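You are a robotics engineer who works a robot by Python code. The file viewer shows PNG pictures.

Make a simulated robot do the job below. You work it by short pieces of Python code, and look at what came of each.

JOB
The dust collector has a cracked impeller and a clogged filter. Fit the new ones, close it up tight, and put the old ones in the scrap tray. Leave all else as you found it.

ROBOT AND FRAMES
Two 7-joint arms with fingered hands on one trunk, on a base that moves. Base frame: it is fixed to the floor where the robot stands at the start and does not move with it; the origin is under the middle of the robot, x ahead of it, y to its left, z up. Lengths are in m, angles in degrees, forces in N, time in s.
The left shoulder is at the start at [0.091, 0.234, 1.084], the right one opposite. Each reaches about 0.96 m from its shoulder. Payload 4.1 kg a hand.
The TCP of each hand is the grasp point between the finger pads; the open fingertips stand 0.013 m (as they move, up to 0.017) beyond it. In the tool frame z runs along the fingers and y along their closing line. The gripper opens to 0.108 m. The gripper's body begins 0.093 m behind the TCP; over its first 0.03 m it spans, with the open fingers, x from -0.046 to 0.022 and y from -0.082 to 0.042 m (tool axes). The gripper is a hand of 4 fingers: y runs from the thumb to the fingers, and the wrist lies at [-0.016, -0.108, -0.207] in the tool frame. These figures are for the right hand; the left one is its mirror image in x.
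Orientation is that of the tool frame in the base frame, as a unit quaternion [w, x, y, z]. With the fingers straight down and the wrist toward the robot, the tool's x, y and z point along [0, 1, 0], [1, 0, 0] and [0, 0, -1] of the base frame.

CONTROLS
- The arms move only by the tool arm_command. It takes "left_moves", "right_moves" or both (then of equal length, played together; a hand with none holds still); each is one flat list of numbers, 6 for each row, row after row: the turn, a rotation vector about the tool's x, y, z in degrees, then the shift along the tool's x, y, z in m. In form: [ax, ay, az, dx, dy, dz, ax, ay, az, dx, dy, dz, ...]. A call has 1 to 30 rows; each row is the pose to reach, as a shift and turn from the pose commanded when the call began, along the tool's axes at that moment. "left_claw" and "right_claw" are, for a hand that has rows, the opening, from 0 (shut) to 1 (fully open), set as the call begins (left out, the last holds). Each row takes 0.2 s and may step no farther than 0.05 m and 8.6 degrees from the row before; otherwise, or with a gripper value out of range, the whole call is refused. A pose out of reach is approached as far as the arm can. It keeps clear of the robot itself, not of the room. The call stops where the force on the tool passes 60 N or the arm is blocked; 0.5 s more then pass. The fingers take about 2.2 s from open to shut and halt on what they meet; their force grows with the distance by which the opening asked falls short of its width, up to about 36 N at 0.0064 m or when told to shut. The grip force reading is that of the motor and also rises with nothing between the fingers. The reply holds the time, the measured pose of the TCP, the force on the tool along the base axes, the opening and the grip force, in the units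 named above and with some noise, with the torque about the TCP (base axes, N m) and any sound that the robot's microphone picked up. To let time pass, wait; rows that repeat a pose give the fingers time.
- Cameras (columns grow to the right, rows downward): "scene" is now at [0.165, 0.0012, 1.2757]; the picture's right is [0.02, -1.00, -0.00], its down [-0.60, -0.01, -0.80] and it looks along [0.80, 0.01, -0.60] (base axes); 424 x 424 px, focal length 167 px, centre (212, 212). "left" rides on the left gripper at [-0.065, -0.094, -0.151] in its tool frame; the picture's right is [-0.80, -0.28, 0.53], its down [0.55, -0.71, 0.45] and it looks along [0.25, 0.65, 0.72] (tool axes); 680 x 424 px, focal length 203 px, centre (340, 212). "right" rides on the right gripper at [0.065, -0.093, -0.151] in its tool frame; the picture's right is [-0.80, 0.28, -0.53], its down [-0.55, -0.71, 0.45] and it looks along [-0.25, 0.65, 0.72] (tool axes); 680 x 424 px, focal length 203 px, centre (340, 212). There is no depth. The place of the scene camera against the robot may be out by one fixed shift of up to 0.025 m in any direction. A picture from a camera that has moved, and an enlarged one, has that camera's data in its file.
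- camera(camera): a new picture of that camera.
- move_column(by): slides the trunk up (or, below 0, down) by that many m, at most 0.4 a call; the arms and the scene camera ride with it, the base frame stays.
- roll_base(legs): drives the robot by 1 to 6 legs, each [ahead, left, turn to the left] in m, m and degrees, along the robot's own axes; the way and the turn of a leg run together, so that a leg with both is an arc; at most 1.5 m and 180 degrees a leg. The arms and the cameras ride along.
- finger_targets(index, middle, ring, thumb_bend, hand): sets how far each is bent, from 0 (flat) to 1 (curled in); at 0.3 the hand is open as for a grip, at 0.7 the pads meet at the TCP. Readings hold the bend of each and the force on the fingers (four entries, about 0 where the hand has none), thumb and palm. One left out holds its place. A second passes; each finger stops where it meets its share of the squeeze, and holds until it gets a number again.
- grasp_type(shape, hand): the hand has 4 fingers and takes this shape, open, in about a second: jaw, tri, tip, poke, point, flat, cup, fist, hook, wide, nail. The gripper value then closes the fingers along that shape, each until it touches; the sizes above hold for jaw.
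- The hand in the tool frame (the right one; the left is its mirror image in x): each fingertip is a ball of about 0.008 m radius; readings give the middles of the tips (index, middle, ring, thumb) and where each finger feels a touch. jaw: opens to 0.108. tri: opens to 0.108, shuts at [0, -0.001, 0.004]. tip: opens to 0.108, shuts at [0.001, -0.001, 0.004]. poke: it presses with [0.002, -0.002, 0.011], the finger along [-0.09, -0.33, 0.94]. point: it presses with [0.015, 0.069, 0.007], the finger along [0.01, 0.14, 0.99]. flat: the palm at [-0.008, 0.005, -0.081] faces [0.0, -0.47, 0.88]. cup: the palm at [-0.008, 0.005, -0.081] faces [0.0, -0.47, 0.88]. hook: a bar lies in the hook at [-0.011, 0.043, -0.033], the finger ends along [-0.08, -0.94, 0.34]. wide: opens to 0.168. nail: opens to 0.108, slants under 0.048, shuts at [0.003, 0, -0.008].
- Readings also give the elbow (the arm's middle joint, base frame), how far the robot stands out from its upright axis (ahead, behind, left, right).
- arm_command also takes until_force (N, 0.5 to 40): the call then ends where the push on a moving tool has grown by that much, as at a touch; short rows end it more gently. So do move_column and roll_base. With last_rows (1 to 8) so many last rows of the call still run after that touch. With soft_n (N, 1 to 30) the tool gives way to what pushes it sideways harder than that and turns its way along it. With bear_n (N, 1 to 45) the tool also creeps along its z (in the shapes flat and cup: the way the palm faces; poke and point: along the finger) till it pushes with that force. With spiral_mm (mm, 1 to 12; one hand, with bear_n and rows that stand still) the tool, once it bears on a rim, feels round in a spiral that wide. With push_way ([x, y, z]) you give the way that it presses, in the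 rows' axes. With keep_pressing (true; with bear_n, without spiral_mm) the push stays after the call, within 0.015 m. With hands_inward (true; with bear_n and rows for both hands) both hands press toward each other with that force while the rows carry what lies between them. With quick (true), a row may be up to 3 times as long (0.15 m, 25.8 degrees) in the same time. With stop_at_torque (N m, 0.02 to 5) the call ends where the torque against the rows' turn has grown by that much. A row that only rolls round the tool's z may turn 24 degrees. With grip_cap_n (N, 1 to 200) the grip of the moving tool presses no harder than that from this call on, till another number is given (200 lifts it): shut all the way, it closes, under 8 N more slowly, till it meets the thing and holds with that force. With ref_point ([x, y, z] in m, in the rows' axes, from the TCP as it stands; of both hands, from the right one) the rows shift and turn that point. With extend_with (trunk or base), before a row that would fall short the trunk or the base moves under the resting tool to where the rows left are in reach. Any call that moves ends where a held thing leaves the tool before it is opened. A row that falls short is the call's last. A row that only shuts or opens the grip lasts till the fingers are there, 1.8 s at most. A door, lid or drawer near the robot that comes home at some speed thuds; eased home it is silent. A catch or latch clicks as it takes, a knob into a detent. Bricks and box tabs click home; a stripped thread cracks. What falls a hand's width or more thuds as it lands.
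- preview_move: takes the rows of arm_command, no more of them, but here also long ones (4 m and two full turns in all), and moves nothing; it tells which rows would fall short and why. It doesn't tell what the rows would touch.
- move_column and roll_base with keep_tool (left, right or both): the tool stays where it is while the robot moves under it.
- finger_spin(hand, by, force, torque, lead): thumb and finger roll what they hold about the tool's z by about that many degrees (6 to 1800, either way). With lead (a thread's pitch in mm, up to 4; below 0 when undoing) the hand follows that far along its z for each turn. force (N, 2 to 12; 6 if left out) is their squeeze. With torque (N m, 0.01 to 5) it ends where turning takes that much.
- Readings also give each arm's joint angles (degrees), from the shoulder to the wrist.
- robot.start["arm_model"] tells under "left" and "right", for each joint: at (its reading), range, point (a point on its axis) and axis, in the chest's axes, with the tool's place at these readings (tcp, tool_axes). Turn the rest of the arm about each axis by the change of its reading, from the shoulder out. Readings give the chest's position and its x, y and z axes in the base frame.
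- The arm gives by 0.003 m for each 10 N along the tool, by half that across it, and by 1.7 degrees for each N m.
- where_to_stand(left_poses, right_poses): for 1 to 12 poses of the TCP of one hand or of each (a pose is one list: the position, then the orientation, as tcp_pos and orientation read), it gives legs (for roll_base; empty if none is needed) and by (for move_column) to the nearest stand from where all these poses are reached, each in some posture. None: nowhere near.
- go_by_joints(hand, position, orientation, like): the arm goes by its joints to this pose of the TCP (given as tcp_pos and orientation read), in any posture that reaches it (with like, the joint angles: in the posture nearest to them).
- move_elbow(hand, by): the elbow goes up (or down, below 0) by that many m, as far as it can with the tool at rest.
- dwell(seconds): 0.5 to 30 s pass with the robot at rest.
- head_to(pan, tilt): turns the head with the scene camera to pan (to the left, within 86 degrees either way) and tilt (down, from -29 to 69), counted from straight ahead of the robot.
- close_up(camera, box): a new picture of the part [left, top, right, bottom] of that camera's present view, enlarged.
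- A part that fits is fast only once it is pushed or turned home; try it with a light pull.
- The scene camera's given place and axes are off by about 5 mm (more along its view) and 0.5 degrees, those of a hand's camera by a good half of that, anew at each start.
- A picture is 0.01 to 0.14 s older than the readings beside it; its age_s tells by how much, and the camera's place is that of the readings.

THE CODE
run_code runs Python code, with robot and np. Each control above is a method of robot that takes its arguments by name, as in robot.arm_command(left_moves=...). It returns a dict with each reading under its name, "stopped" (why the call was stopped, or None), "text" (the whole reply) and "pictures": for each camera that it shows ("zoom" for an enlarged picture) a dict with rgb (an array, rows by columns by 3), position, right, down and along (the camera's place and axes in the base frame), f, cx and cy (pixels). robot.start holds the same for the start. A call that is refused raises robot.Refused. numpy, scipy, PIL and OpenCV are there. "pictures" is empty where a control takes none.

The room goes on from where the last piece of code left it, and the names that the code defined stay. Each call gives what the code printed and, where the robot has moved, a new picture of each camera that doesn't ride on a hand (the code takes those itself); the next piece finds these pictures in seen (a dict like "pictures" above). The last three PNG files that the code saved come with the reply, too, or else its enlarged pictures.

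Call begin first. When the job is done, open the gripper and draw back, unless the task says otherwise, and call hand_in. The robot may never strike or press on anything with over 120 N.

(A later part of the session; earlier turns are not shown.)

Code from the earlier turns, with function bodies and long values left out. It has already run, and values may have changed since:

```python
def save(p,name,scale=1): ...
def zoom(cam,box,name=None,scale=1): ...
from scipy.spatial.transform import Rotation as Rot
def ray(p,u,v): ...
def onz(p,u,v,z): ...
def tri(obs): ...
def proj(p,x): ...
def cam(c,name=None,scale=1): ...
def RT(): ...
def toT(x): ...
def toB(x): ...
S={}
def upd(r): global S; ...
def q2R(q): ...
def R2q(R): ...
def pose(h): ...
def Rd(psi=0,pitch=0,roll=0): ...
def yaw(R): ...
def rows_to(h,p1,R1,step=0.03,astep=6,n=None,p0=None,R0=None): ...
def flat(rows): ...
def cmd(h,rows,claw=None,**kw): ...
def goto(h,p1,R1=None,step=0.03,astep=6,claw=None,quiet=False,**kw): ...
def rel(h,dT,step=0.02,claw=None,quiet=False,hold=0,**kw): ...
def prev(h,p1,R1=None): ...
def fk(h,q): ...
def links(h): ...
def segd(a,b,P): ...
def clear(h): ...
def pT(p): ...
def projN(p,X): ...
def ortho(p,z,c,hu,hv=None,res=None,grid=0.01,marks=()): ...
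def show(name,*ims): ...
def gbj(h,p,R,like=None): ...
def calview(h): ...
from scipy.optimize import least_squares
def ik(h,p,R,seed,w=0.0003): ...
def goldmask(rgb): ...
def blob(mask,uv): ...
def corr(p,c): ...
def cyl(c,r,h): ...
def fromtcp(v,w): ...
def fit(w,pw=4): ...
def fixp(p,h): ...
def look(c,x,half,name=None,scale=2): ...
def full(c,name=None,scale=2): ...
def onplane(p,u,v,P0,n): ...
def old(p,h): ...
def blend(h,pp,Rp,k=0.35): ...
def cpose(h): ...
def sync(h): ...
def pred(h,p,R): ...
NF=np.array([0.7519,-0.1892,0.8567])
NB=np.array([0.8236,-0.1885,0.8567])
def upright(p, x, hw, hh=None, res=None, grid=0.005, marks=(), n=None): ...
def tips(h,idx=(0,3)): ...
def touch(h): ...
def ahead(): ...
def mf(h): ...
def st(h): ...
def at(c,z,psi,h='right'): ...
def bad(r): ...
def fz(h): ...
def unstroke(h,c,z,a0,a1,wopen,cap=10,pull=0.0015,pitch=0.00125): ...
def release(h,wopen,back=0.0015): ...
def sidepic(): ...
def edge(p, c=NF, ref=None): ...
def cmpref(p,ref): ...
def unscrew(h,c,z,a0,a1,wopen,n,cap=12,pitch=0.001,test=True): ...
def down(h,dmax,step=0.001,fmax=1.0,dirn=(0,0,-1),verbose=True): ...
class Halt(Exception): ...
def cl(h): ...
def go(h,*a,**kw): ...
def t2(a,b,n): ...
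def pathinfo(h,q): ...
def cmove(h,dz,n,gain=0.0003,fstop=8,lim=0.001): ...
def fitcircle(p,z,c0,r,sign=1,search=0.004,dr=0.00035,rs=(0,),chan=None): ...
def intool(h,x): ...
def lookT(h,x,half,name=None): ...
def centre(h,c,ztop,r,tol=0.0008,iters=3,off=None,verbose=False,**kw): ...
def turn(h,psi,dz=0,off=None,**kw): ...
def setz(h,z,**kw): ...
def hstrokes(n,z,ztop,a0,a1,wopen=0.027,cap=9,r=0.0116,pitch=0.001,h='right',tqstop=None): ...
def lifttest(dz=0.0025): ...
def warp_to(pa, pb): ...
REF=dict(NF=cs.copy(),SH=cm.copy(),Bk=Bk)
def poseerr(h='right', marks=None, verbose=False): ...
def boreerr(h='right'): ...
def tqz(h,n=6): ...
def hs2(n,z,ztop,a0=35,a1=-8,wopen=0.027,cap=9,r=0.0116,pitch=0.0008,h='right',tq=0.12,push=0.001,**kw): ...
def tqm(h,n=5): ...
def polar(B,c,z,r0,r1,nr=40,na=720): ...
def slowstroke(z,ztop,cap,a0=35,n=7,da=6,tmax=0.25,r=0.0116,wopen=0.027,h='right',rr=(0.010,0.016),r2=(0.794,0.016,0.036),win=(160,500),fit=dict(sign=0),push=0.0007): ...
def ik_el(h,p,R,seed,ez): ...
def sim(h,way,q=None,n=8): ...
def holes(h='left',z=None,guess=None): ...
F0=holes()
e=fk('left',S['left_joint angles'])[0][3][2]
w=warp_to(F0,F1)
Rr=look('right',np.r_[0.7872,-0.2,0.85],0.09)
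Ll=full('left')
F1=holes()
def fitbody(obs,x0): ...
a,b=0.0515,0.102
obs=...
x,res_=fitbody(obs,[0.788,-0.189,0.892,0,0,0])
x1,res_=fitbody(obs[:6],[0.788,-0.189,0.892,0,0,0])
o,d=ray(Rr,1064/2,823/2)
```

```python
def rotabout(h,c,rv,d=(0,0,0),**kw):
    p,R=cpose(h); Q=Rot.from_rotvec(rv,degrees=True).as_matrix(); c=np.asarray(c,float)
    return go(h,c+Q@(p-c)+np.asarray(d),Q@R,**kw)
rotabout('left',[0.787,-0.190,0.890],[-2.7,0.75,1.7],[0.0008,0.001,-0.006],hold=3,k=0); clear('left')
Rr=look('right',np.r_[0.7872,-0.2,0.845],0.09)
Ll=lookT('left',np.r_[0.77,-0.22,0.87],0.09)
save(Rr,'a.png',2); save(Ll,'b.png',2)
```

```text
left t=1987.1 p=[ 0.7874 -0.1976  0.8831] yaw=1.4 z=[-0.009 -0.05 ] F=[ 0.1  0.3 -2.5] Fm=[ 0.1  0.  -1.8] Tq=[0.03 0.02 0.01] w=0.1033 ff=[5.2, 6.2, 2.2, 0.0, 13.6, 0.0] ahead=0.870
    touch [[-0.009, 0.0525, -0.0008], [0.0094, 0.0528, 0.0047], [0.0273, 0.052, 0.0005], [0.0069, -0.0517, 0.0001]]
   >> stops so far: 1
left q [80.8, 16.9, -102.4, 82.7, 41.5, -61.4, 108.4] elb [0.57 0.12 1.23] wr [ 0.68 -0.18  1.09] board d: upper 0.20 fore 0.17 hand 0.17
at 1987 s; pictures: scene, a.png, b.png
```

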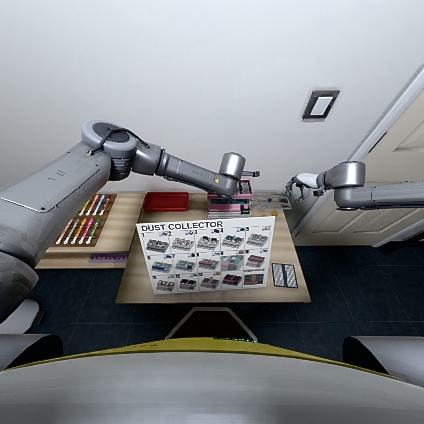

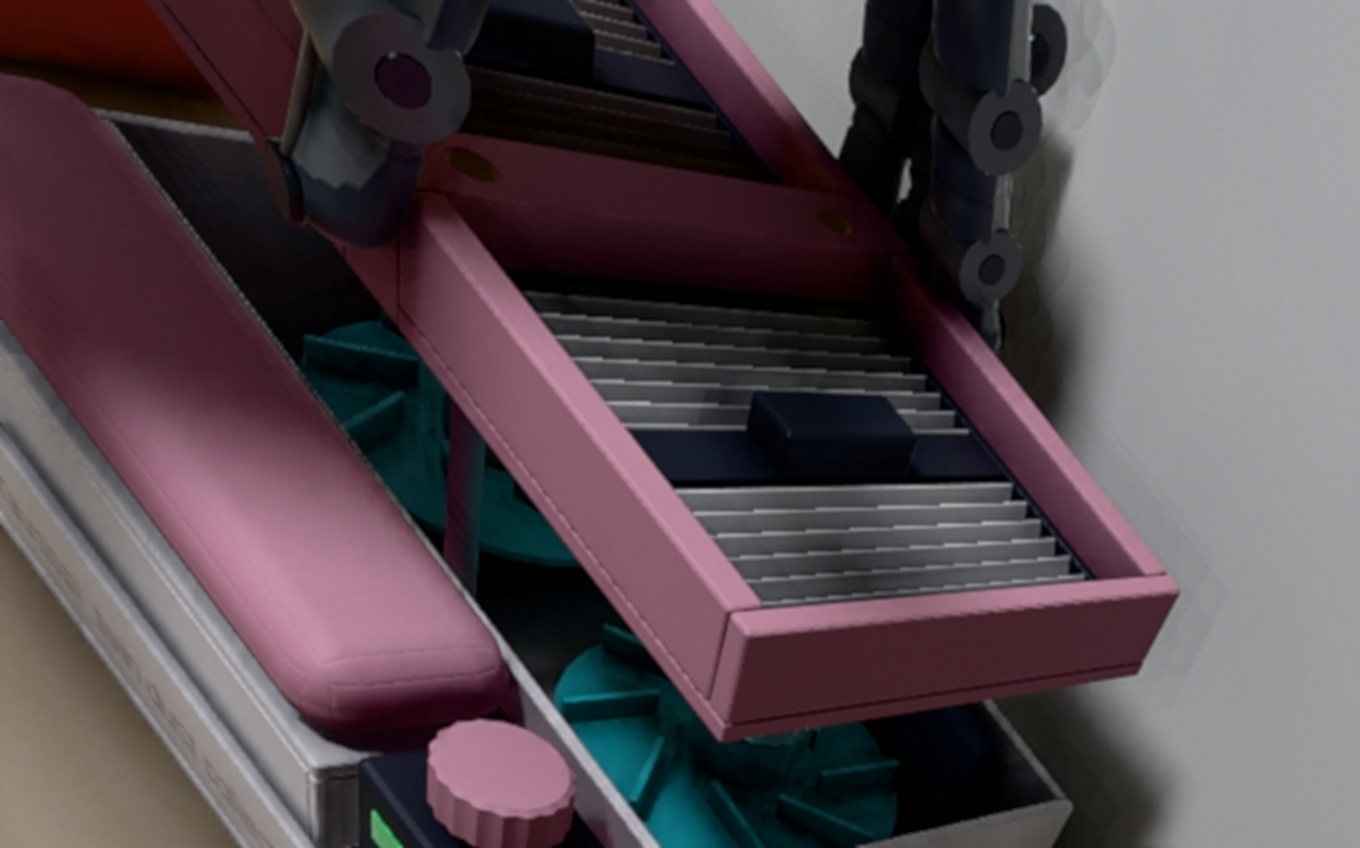

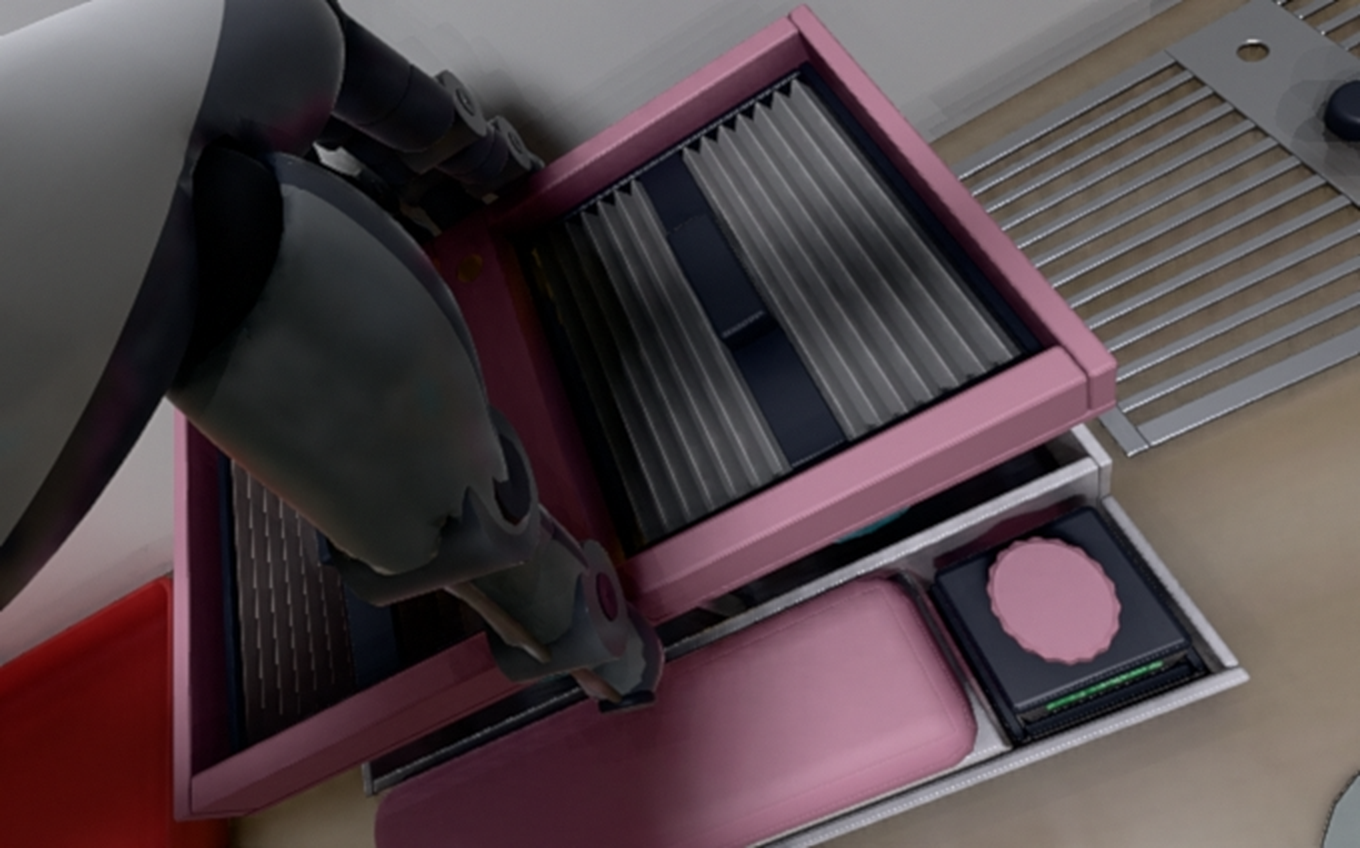

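```python
obs=[(Rr,(-a,-b,0),(744/2,638/2)),(Rr,(a,-b,0),(1180/2,592/2)),(Rr,(-0.0358,0,0),(474/2,164/2)),(Rr,(0.0358,0,0),(833/2,220/2)),
     (Rr,(-a,-b,-0.024),(723/2,743/2)),(Rr,(a,-b,-0.024),(1136/2,674/2)),
     (Ll,(a,-b,0),(806/2,4/2)),(Ll,(-a,-b,0),(1116/2,365/2)),(Ll,(-a,b,0),(173/2,821/2)),(Ll,(0.0358,0,0),(470/2,268/2)),(Ll,(-a,-b,-0.024),(1114/2,406/2))]
for nm,o in (('both',obs),('R',obs[:6]),('L',obs[6:])):
    x,res_=fitbody(o,[0.788,-0.189,0.885,0,0,0]); print(nm,x[:3],np.degrees(x[3:]).round(2),res_)
def onz(p,px,py,z,s=2):
    o,d=ray(p,px/s,py/s); return o+d*(z-o[2])/d[2]
print('housing BR',onz(Rr,1073,804,0.8175),'FR',onz(Ll,1111,461,0.8175),'FL',onz(Ll,364,796,0.8175))
print('knob',fitcircle(Rr,0.826,REF['K'],0.0113,sign=1,chan=(1,0,0),search=0.005),fitcircle(Ll,0.826,REF['K'],0.0113,sign=1,chan=(1,0,0),search=0.005))
```

```text
both [ 0.7863 -0.1888  0.8829] [0.39 0.02 1.05] [ 1.2 -0.4  0.6 -0.3  0.4 -0.2  0.4 -0.6 -0.1  0.2  0.   0.5 -0.2  0.5
  0.3  0.6  0.4  0.1  0.3  0.4 -0.2  1.1]
R [ 0.7863 -0.1884  0.8821] [ 0.21 -0.24  0.91] [ 0.5 -0.3  0.2 -0.4  0.1  0.3  0.1 -0.3 -0.6  0.3 -0.3  0.4]
L [ 0.7865 -0.1891  0.8834] [0.46 0.21 1.17] [-0.4 -0.   0.3 -0.3  0.  -0.   0.2 -0.1 -0.1  0.4]
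housing BR [ 0.8402 -0.2908  0.8175] FR [ 0.7374 -0.2928  0.8175] FL [ 0.7353 -0.0858  0.8175]
knob (array([ 0.7177, -0.2636,  0.826 ]), 0.0113, np.float32(7.0094395)) (array([ 0.7173, -0.2664,  0.826 ]), 0.0113, np.float32(8.186124))
at 1987 s; pictures: none, as the robot has not moved
```

```python
rotabout('left',[0.7864,-0.189,0.883],[-0.3,0,-0.45],[0.0013,0.0,-0.001],hold=3,k=0,quiet=True)
hit=down('left',0.014,step=0.001,fmax=1.3)
Rr=look('right',np.r_[0.7872,-0.2,0.84],0.09)
save(Rr,'a.png',2)
```

```text
down [(0.8751, -0.3), (0.8748, -0.1), (0.8745, -0.0), (0.8729, 0.0), (0.8708, -0.0), (0.8703, 0.5), (0.8693, 0.2), (0.8677, 0.2)] cmd [ 0.7905 -0.1976  0.8693] hit False
left t=2005.1 p=[ 0.7881 -0.1996  0.8677] yaw=0.9 z=[-0.013 -0.058] F=[ 0.1 -3.2 -2. ] Fm=[ 0.2 -2.7 -1.3] Tq=[-0.07 -0.01 -0.03] w=0.1028 ff=[5.5, 6.9, 2.4, 0.0, 14.0, 0.0] ahead=0.870
    touch [[-0.0094, 0.051, -0.0011], [0.0088, 0.0518, 0.0053], [0.0275, 0.0526, 0.0008], [0.0076, -0.0524, 0.0009]]
   >> stops so far: 1
at 2005 s; pictures: scene, a.png
```

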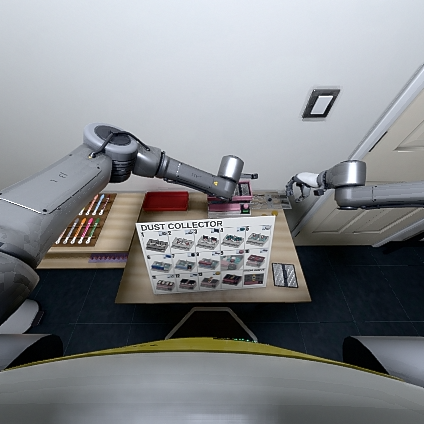

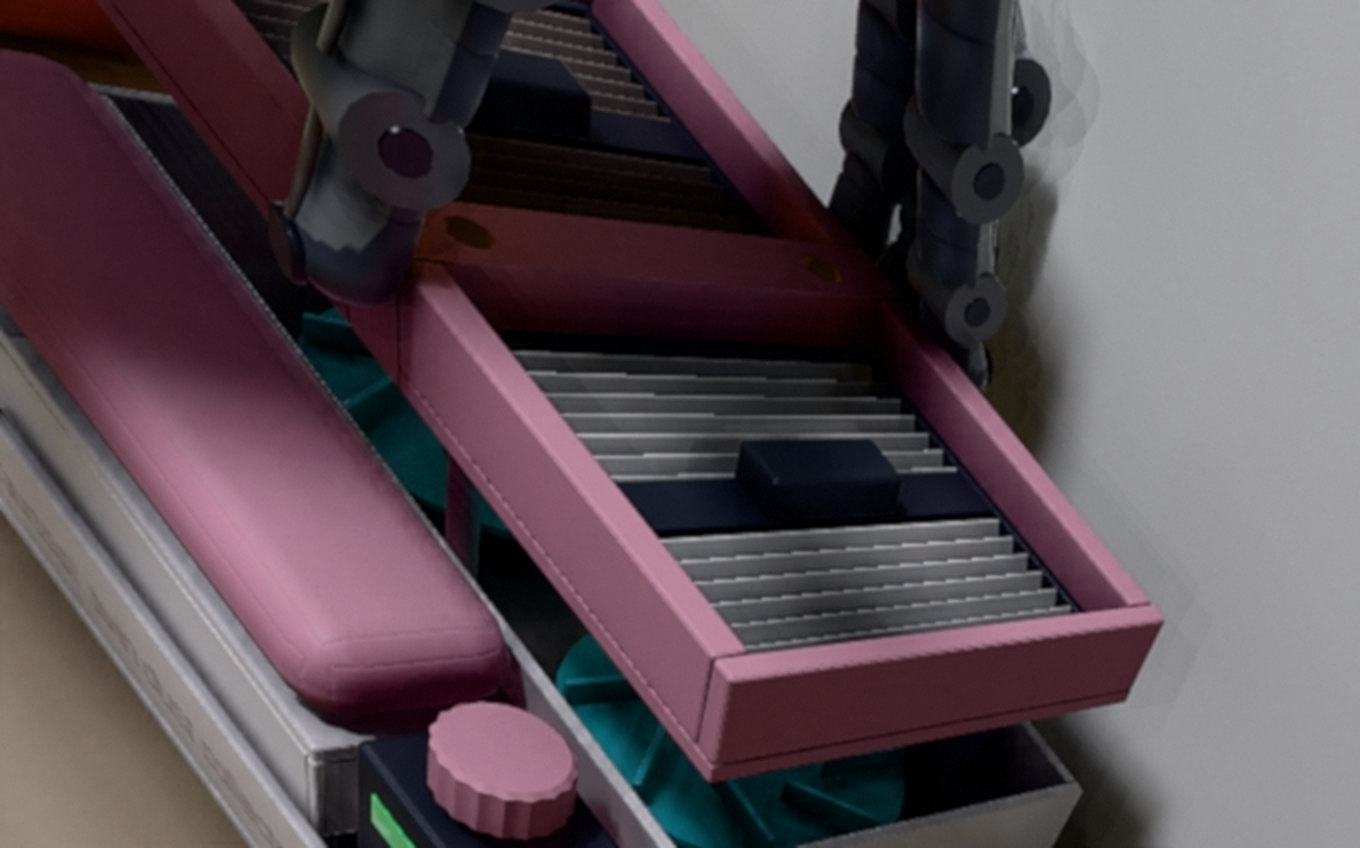

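```python
go('left',d=[0,-0.001,0],hold=2,k=0,quiet=True)
cmove('left',-0.002,11,fstop=2.5)
```

```text
[ 0.7894 -0.1976  0.8665] [ 0.5 -0.1 -1.6] [-0.03 -0.    0.02] [5.1, 6.7, 2.4, 0.0, 13.9]
[ 0.7873 -0.1997  0.8642] [ 0.5  0.  -1.4] [-0.01  0.    0.01] [4.9, 6.8, 2.4, 0.1, 14.3]
[ 0.7897 -0.1998  0.8625] [-0.1  0.1 -1.4] [ 0.01 -0.01  0.04] [5.0, 6.7, 2.4, 0.0, 14.2]
[ 0.7878 -0.1997  0.8603] [ 0.2  0.  -1.6] [ 0.   -0.02  0.  ] [4.9, 6.7, 2.6, 0.0, 14.0]
[ 0.7883 -0.1991  0.8582] [ 0.2  0.1 -1.5] [-0.03  0.04  0.02] [5.1, 6.4, 2.4, 0.0, 14.0]
[ 0.7876 -0.198   0.855 ] [-0.  -0.2 -1.4] [-0.02 -0.   -0.01] [5.4, 6.6, 1.9, 0.0, 13.8]
[ 0.7886 -0.1981  0.8544] [ 0.  -0.  -1.6] [-0.02  0.    0.  ] [5.5, 6.7, 1.7, 0.0, 13.7]
[ 0.7887 -0.1978  0.8522] [ 0.9  0.3 -1.3] [-0.   -0.04  0.02] [5.9, 7.1, 1.6, 0.0, 13.2]
[ 0.7884 -0.198   0.8501] [ 0.5  0.2 -1.3] [-0.02  0.    0.  ] [5.4, 6.7, 1.8, 0.0, 13.7]
[ 0.7881 -0.2     0.8483] [ 0.1 -0.2 -1.4] [-0.03 -0.   -0.03] [5.2, 6.8, 1.5, 0.0, 13.7]
[ 0.7889 -0.1989  0.8456] [ 0.  -0.2 -1.6] [ 0.01 -0.04  0.  ] [5.3, 6.7, 1.9, 0.0, 13.6]
at 2020 s; pictures: scene
```

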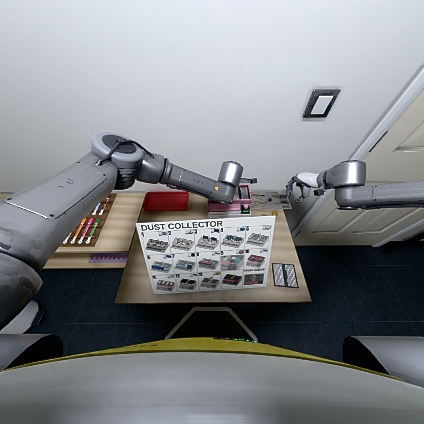

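```python
hit=down('left',0.008,step=0.001,fmax=3.0); clear('left')
Rr=look('right',np.r_[0.7872,-0.2,0.83],0.09)
save(Rr,'a.png',2)
```

```text
down [(0.8448, 0.2), (0.8456, 0.7), (0.8431, 1.4), (0.8432, 2.3), (0.8429, 4.2)] cmd [ 0.7908 -0.1986  0.8423] hit True
left t=2027.3 p=[ 0.7875 -0.1972  0.8429] yaw=0.8 z=[-0.011 -0.057] F=[-0.5 -0.2  1.5] Fm=[-0.  -0.3  2.4] Tq=[0.01 0.03 0.01] w=0.1023 ff=[5.3, 6.5, 2.2, 0.0, 14.3, 0.0] ahead=0.870
    touch [[-0.0092, 0.052, 0.0006], [0.0103, 0.0512, 0.0055], [0.027, 0.0523, 0.0011], [0.007, -0.0521, 0.001]]
   >> stops so far: 1
left q [77.9, 14.7, -104.6, 77.9, 39.3, -57.7, 109.0] elb [0.56 0.11 1.2 ] wr [ 0.68 -0.17  1.05] board d: upper 0.18 fore 0.15 hand 0.16
at 2027 s; pictures: scene, a.png
```

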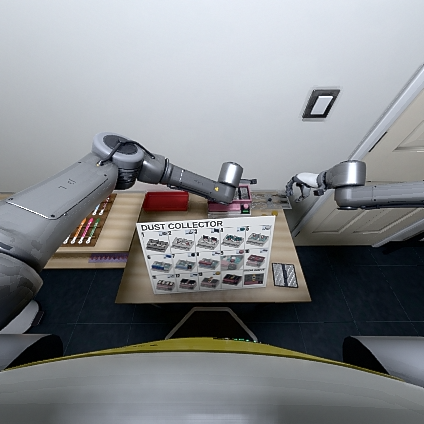

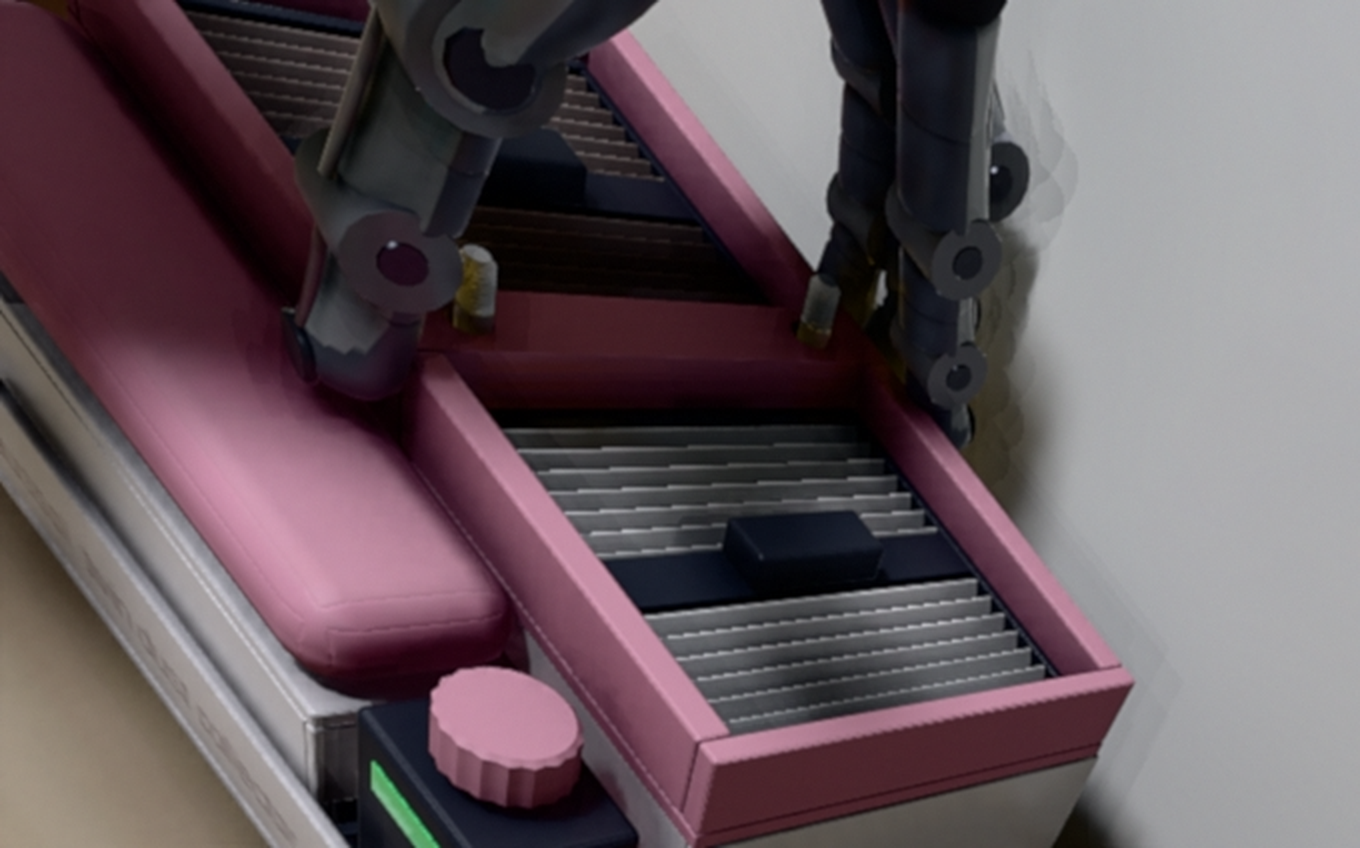

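```python
go('left',claw=0.112/0.168,hold=3,k=0)
go('left',d=[0,0,0.03],step=0.006,hold=1,k=0)
go('left',np.r_[0.745,-0.15,0.92],Rd(0),step=0.015,hold=3); clear('left')
B=lookT('left',np.r_[0.787,-0.17,0.84],0.10)
Rr=look('right',np.r_[0.7872,-0.18,0.83],0.09)
show('b.png',ortho(B,0.8415,[0.787,-0.189],0.07,0.12,res=0.0002,marks=[NF[:2],NB[:2]]))
save(Rr,'a.png',2)
```

```text
left t=2030.2 p=[ 0.7894 -0.1988  0.8428] yaw=0.8 z=[-0.011 -0.057] F=[-0.2 -0.3  0.3] Fm=[ 0.2 -0.   0.1] Tq=[-0.05  0.01  0.02] w=0.1108 ff=[0.1, 0.0, 0.0, 0.0, 0.0, 0.1] ahead=0.873
   >> stops so far: 1
left t=2031.8 p=[ 0.7882 -0.1977  0.8716] yaw=0.8 z=[-0.013 -0.058] F=[-0.  -0.1 -0.7] Fm=[-0.  -0.1 -0.7] Tq=[ 0.03  0.   -0.03] w=0.1108 ff=[0.0, 0.1, 0.0, 0.0, 0.1, 0.1] ahead=0.872
   >> stops so far: 1
left t=2033.7 p=[ 0.7422 -0.1504  0.9203] yaw=-0.0 z=[-0.002 -0.004] F=[-0.5 -0.1  0.7] Fm=[-0.7  0.4 -0. ] Tq=[-0.02 -0.05  0.  ] w=0.1108 ff=[0.1, 0.0, 0.0, 0.0, 0.0, 0.1] ahead=0.825
   >> stops so far: 1
left q [84.5, 26.7, -103.4, 101.6, 40.1, -68.7, 112.7] elb [0.57 0.18 1.26] wr [ 0.63 -0.13  1.13] board d: upper 0.24 fore 0.15 hand 0.15
at 2034 s; pictures: scene, b.png, a.png
```

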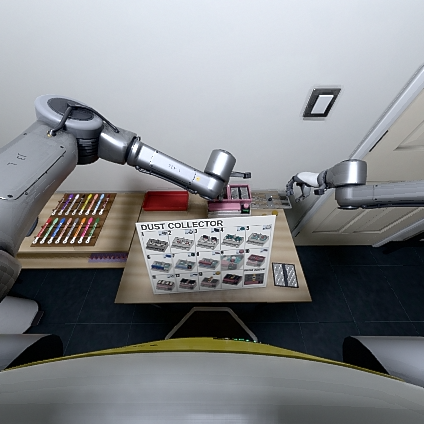

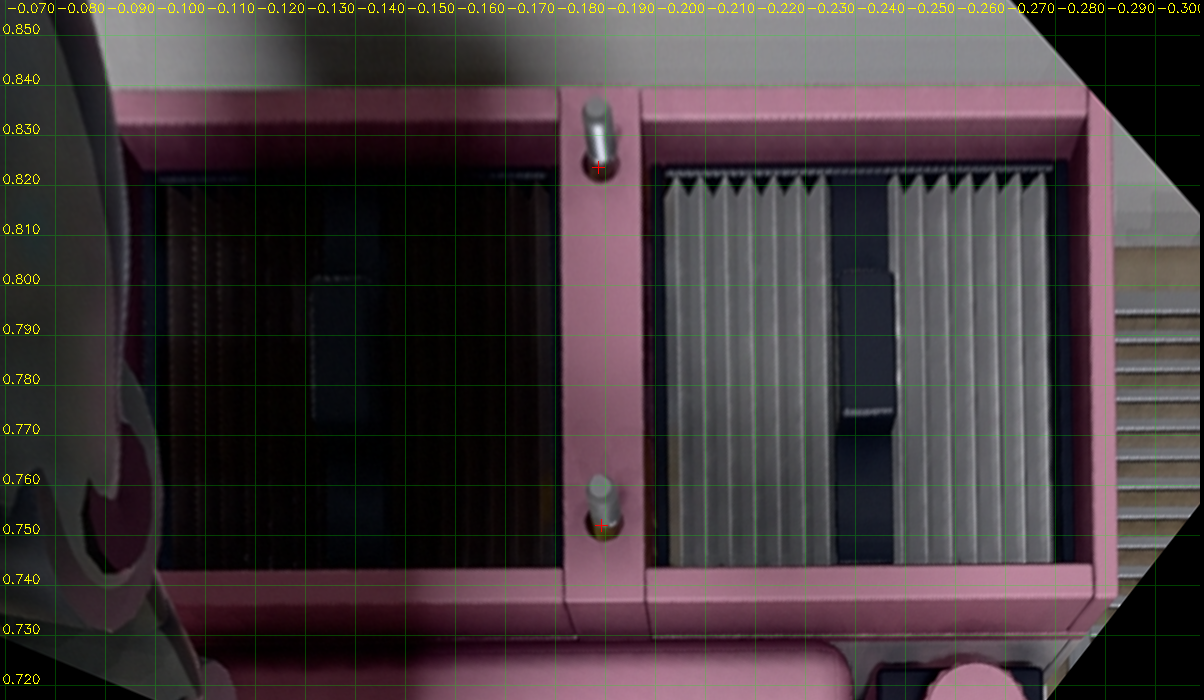

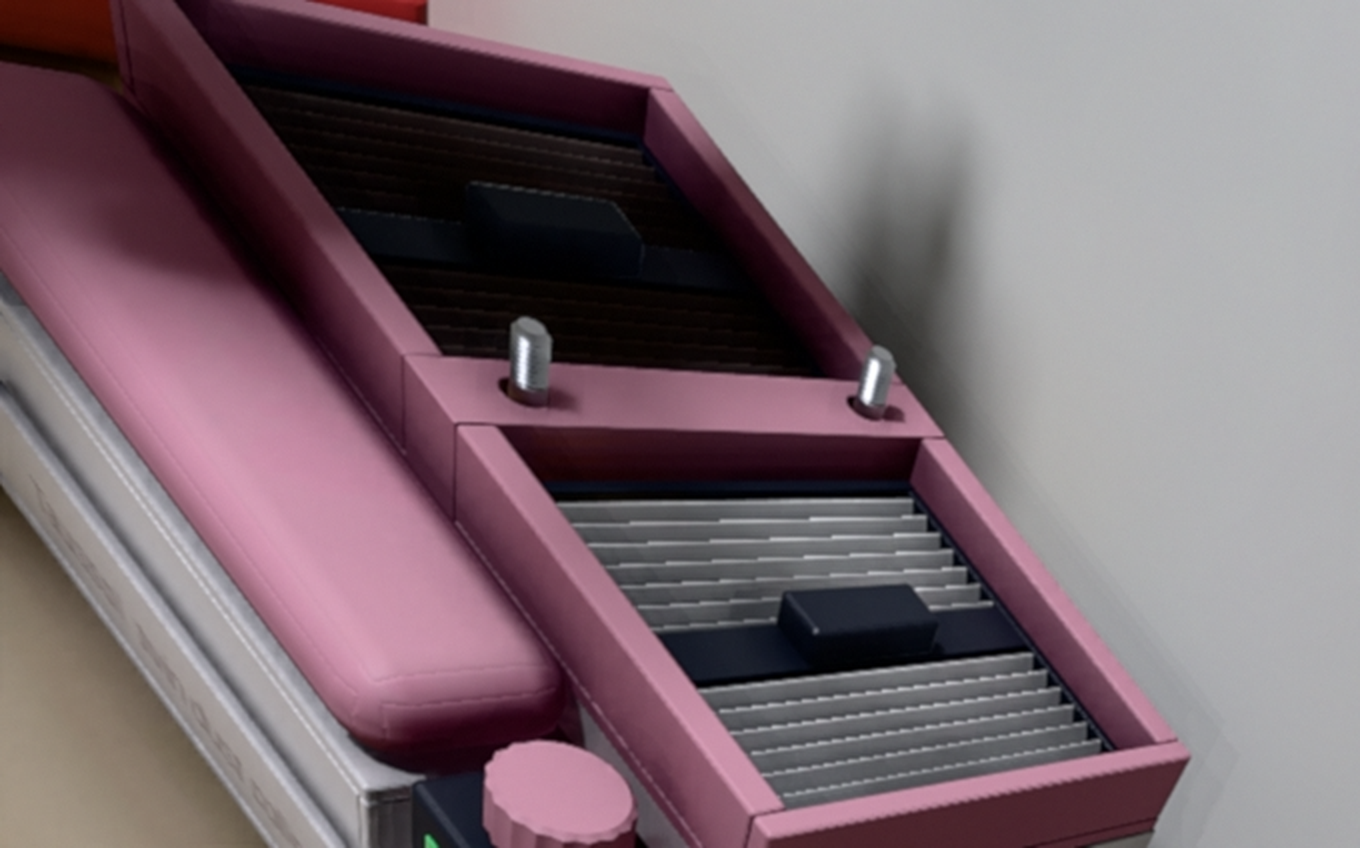

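```python
go('left',np.r_[0.73,0.08,0.93],Rd(-10),step=0.025,hold=1,quiet=True); clear('left')
upd(robot.grasp_type(shape='tri',hand='left'))
go('left',claw=0.03/0.108,hold=1,quiet=True)
e=fk('left',S['left_joint angles'])[0][3][2]
upd(robot.move_elbow(hand='left',by=float(1.16-e))); sync('left'); clear('left')
sim('left',[(0.73,0.08,0.93,-90),(0.787,-0.137,0.90,-90),(0.787,-0.137,0.845,-90)])
go('left',np.r_[0.73,0.08,0.93],Rd(-90),astep=5,hold=1); clear('left')
```

```text
left q [79.4, 60.1, -109.5, 117.4, 25.8, -49.1, 98.9] elb [0.49 0.38 1.3 ] wr [0.62 0.12 1.14] board d: upper 0.34 fore 0.16 hand 0.15
left q [49.7, 55.8, -69.2, 117.5, 30.0, -66.3, 71.5] elb [0.44 0.4  1.16] wr [0.62 0.12 1.14] board d: upper 0.29 fore 0.15 hand 0.16
(0.73, 0.08, 0.93, -90) [ 62.  56. -68.  95. 107. -54. -50.] err 0.0000 elb [0.48 0.38 1.22] board 0.16 jump 20
(0.787, -0.137, 0.9, -90) [ 70.  26. -73.  70. 100. -52. -42.] err 0.0000 elb [0.55 0.19 1.19] board 0.16 jump 5
(0.787, -0.137, 0.845, -90) [ 67.  21. -73.  63. 100. -50. -48.] err 0.0000 elb [0.55 0.18 1.16] board 0.13 jump 1
left t=2044.9 p=[0.7291 0.0781 0.9278] yaw=-90.4 z=[-0.003 -0.008] F=[ 0.1  0.2 -0.9] Fm=[ 0.1  0.2 -0.9] Tq=[0.   0.02 0.03] w=0.0299 ff=[0.1, 0.0, 0.0, 0.1, 0.0, 0.1] ahead=0.797
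   >> stops so far: 1
left q [65.7, 57.1, -73.9, 95.8, 111.1, -50.7, -51.3] elb [0.48 0.38 1.24] wr [0.74 0.19 1.14] board d: upper 0.31 fore 0.24 hand 0.23
at 2045 s; pictures: scene
```

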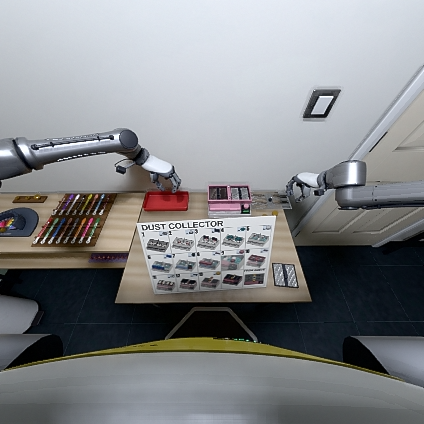

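```python
HF=np.array([0.787,-0.137])
go('left',np.r_[HF,0.90],Rd(-89.5),step=0.025,hold=1,claw=0.022/0.108,quiet=True); clear('left')
go('left',np.r_[HF,0.862],Rd(-89.5),step=0.01,hold=3); clear('left'); print(S['left_fingertips'])
B=lookT('left',np.r_[HF,0.84],0.05)
Rr=look('right',np.r_[HF,0.84],0.04)
def gam(im,g=0.55): return (255*(im/255.)**g).astype(np.uint8)
show('b.png',gam(ortho(B,0.839,HF,0.035,marks=[np.r_[x[:2],0.008] for x in tips('left',(0,1,3))])),gam(upright(Rr,np.r_[HF,0.845],0.035,marks=tips('left',(0,1,3)))))
```

```text
left q [73.4, 27.6, -78.1, 73.0, 104.0, -47.4, -41.3] elb [0.56 0.2  1.21] wr [ 0.8  -0.03  1.11] board d: upper 0.20 fore 0.19 hand 0.28
left t=2048.9 p=[ 0.7867 -0.1388  0.8611] yaw=-89.5 z=[ 0.004 -0.002] F=[-0.  -0.1  0.2] Fm=[-0.2 -0.  -0.2] Tq=[-0.01  0.01  0.02] w=0.0211 ff=[0.0, 0.0, 0.1, 0.1, 0.1, 0.0] ahead=0.853
   >> stops so far: 1
left q [70.3, 24.3, -77.7, 68.0, 102.9, -46.6, -44.6] elb [0.55 0.19 1.18] wr [ 0.8  -0.03  1.07] board d: upper 0.17 fore 0.16 hand 0.28
[[-0.0093, 0.0189, 0.0038], [0.0093, 0.0196, 0.005], [0.0267, -0.0073, -0.0597], [0.0017, -0.02, 0.0032]]
at 2049 s; pictures: scene, b.png
```

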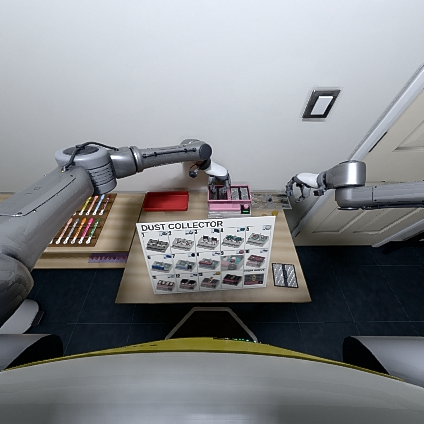

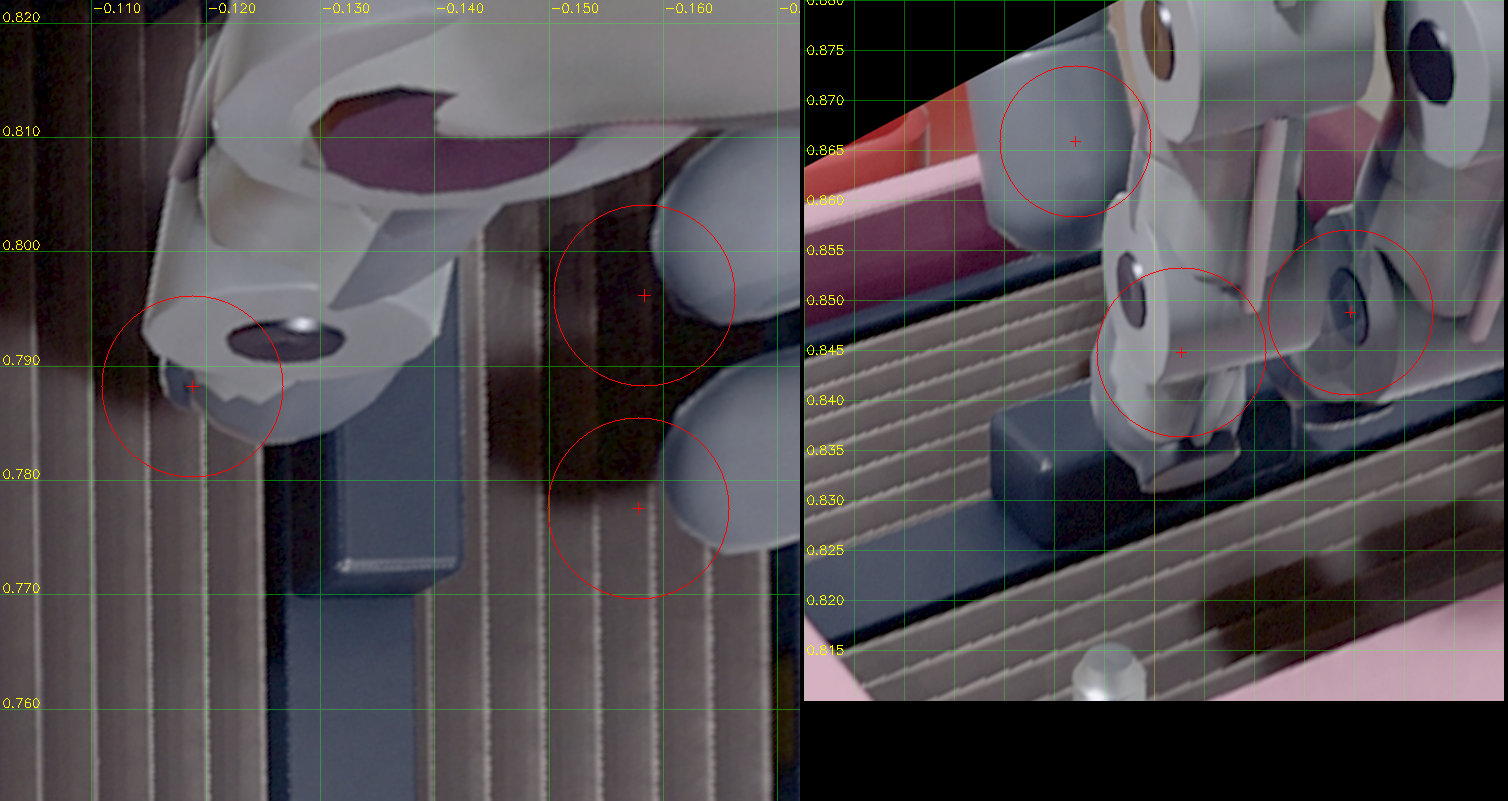

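```python
go('left',d=[0.0003,0.0018,-0.012],step=0.005,hold=2,k=0,quiet=True)
hit=down('left',0.012,step=0.001,fmax=1.2)
B=lookT('left',np.r_[HF,0.84],0.04)
Rr=look('right',np.r_[HF,0.84],0.04)
show('b.png',gam(B['rgb']),gam(upright(Rr,np.r_[HF,0.84],0.035,marks=tips('left',(0,1,3)))))
```

```text
down [(0.8467, 0.1), (0.8468, 0.8), (0.8468, 0.4), (0.8466, 3.8)] cmd [ 0.7872 -0.1358  0.8457] hit True
left t=2053.9 p=[ 0.7866 -0.1344  0.8466] yaw=-89.5 z=[ 0.006 -0.001] F=[1.  0.4 5.3] Fm=[1.3 0.3 3.9] Tq=[ 0.1   0.   -0.01] w=0.0217 ff=[0.0, 0.2, 0.1, 0.0, 4.6, 0.0] ahead=0.854
    touch [None, None, None, [-0.0034, -0.0228, 0.0124]]
   >> stops so far: 1
at 2054 s; pictures: scene, b.png
```

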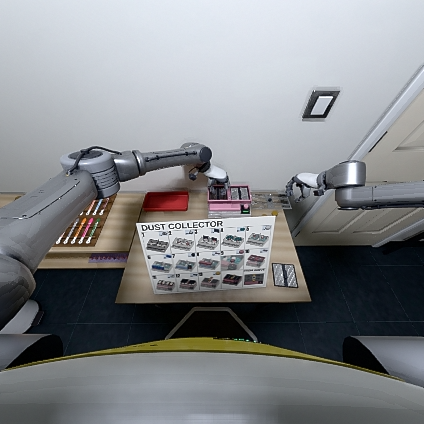

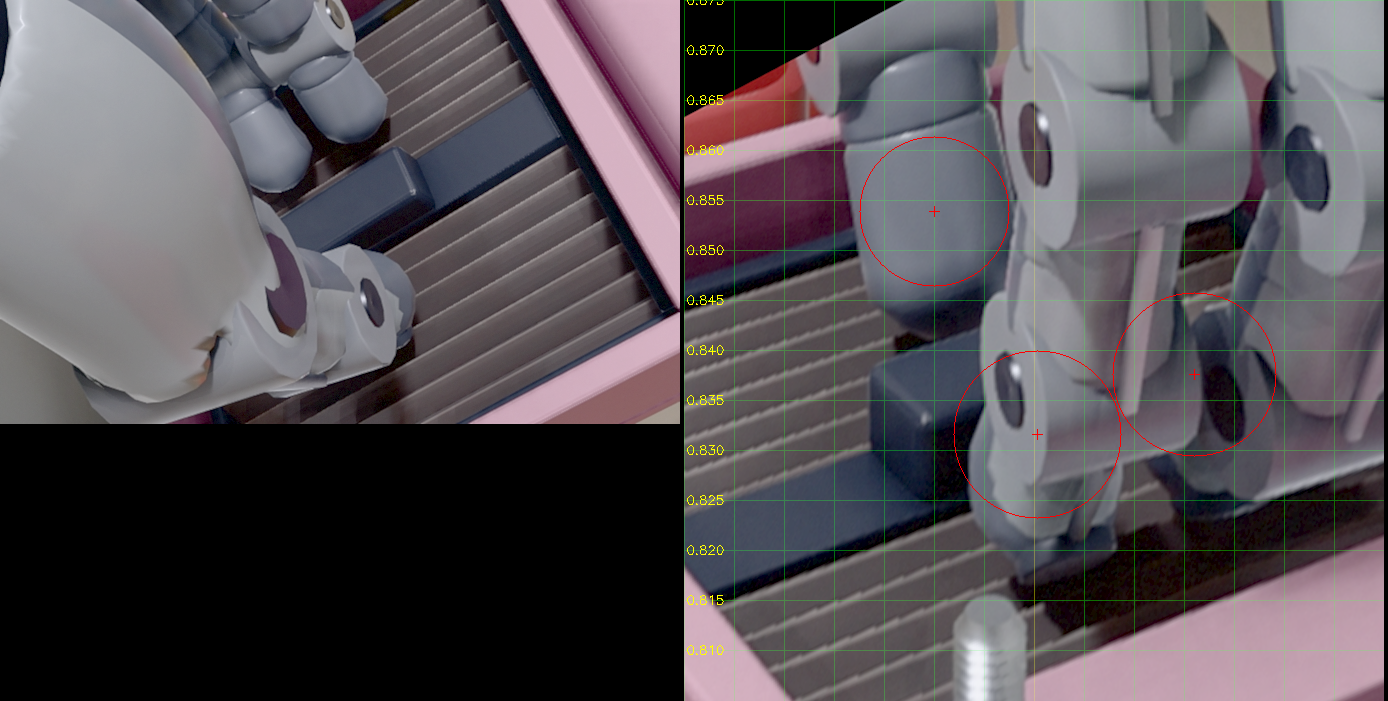

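```python
go('left',d=[0,-0.001,0.0004],hold=1,k=0,quiet=True)
go('left',claw=0,hold=5,grip_cap_n=6,k=0); print(S['left_fingertips'])
G0=lookT('left',pose('left')[0]+[0,0,-0.007],0.04)
go('left',d=[0,0,0.005],step=0.002,hold=4,k=0)
G1=lookT('left',pose('left')[0]+[0,0,-0.007],0.04); w=warp_to(G0,G1)
Rr=look('right',np.r_[HF,0.84],0.06)
show('b.png',gam(G1['rgb']),gam(np.dstack([G0['rgb'][...,0],w[...,0],w[...,0]])))
show('c.png',gam(Rr['rgb']))
```

```text
left t=2056.9 p=[ 0.7883 -0.1362  0.8464] yaw=-89.5 z=[ 0.004 -0.   ] F=[ 0.6 -0.2  3.1] Fm=[0.5 0.  3.8] Tq=[ 0.05 -0.02 -0.04] w=0.0059 ff=[3.1, 4.0, 0.0, 0.0, 8.4, 0.0] ahead=0.854
    touch [[-0.0099, 0.0045, 0.0041], [0.0085, 0.0057, 0.0043], None, [-0.0012, -0.0106, 0.0068]]
   >> stops so far: 1
[[-0.0089, 0.0097, 0.0043], [0.0084, 0.0105, 0.0044], [0.027, -0.0051, -0.07], [-0.0001, -0.0138, 0.0038]]
left t=2058.8 p=[ 0.788  -0.1367  0.8499] yaw=-89.5 z=[ 0.004 -0.002] F=[ 0.2 -0.5 -1.3] Fm=[ 0.1  0.  -0.4] Tq=[0.03 0.01 0.  ] w=0.0065 ff=[2.8, 3.2, 0.0, 0.0, 5.8, 0.0] ahead=0.855
    touch [[-0.0101, 0.0051, 0.0044], [0.0084, 0.0033, 0.0045], None, [0.0003, -0.0083, 0.0046]]
   >> stops so far: 1
at 2059 s; pictures: scene, b.png, c.png
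```

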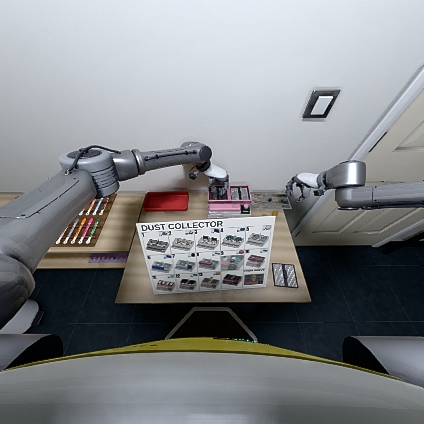

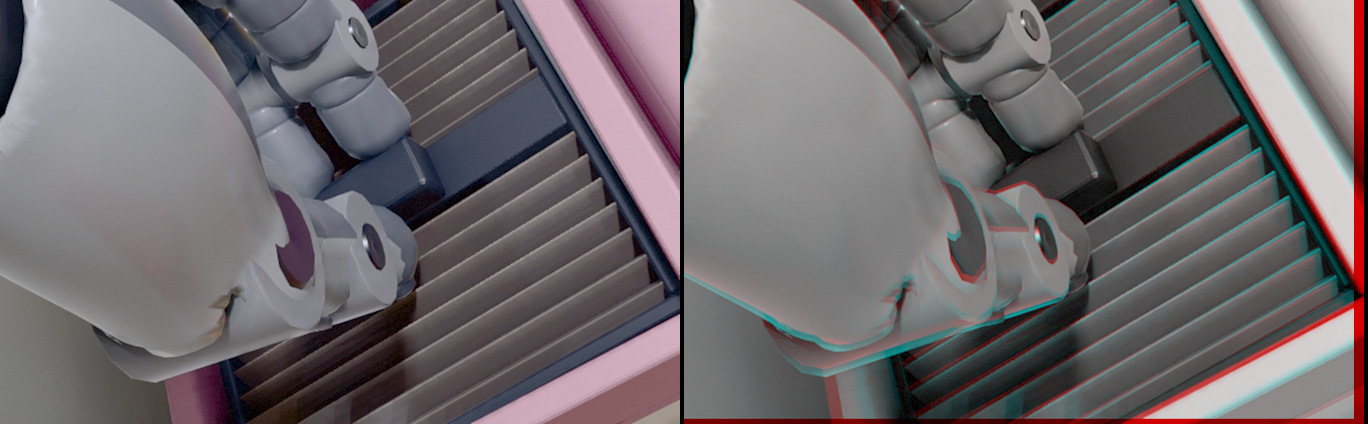

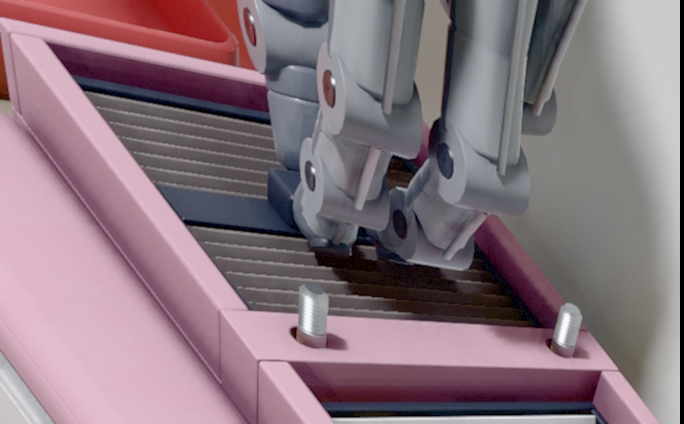

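```python
for i in range(6):
    go('left',d=[0,0,0.004],hold=2,k=0,quiet=True); print(pose('left')[0],mf('left').round(1),S['left_finger forces'],S['left_grip_width'])
    if mf('left')[2]<-2.5: break
G1=lookT('left',pose('left')[0]+[0,0,-0.007],0.04); w=warp_to(G0,G1)
Rr=look('right',np.r_[HF,0.85],0.06)
show('b.png',gam(G1['rgb']),gam(np.dstack([G0['rgb'][...,0],w[...,0],w[...,0]])))
save(Rr,'c.png',2)
```

```text
[ 0.7887 -0.1369  0.8539] [ 0.3  0.3 -0.1] [2.6, 3.2, 0.0, 0.1, 5.6, 0.0] 0.0063
[ 0.7879 -0.1369  0.8579] [0.1 0.  0. ] [2.7, 3.1, 0.0, 0.0, 5.4, 0.0] 0.0071
[ 0.7876 -0.1367  0.8615] [ 0.4  0.2 -0.1] [2.9, 3.0, 0.0, 0.0, 5.8, 0.0] 0.007
[ 0.7878 -0.1368  0.8663] [ 0.1  0.  -0.3] [2.9, 3.1, 0.1, 0.0, 5.8, 0.0] 0.006
[ 0.7881 -0.1374  0.8713] [-0.2 -0.1 -0.4] [2.8, 3.0, 0.0, 0.0, 5.6, 0.0] 0.0053
[ 0.7871 -0.1375  0.8738] [ 0.1  0.  -0. ] [2.6, 2.7, 0.0, 0.0, 5.2, 0.0] 0.0058
at 2065 s; pictures: scene, b.png, c.png
```

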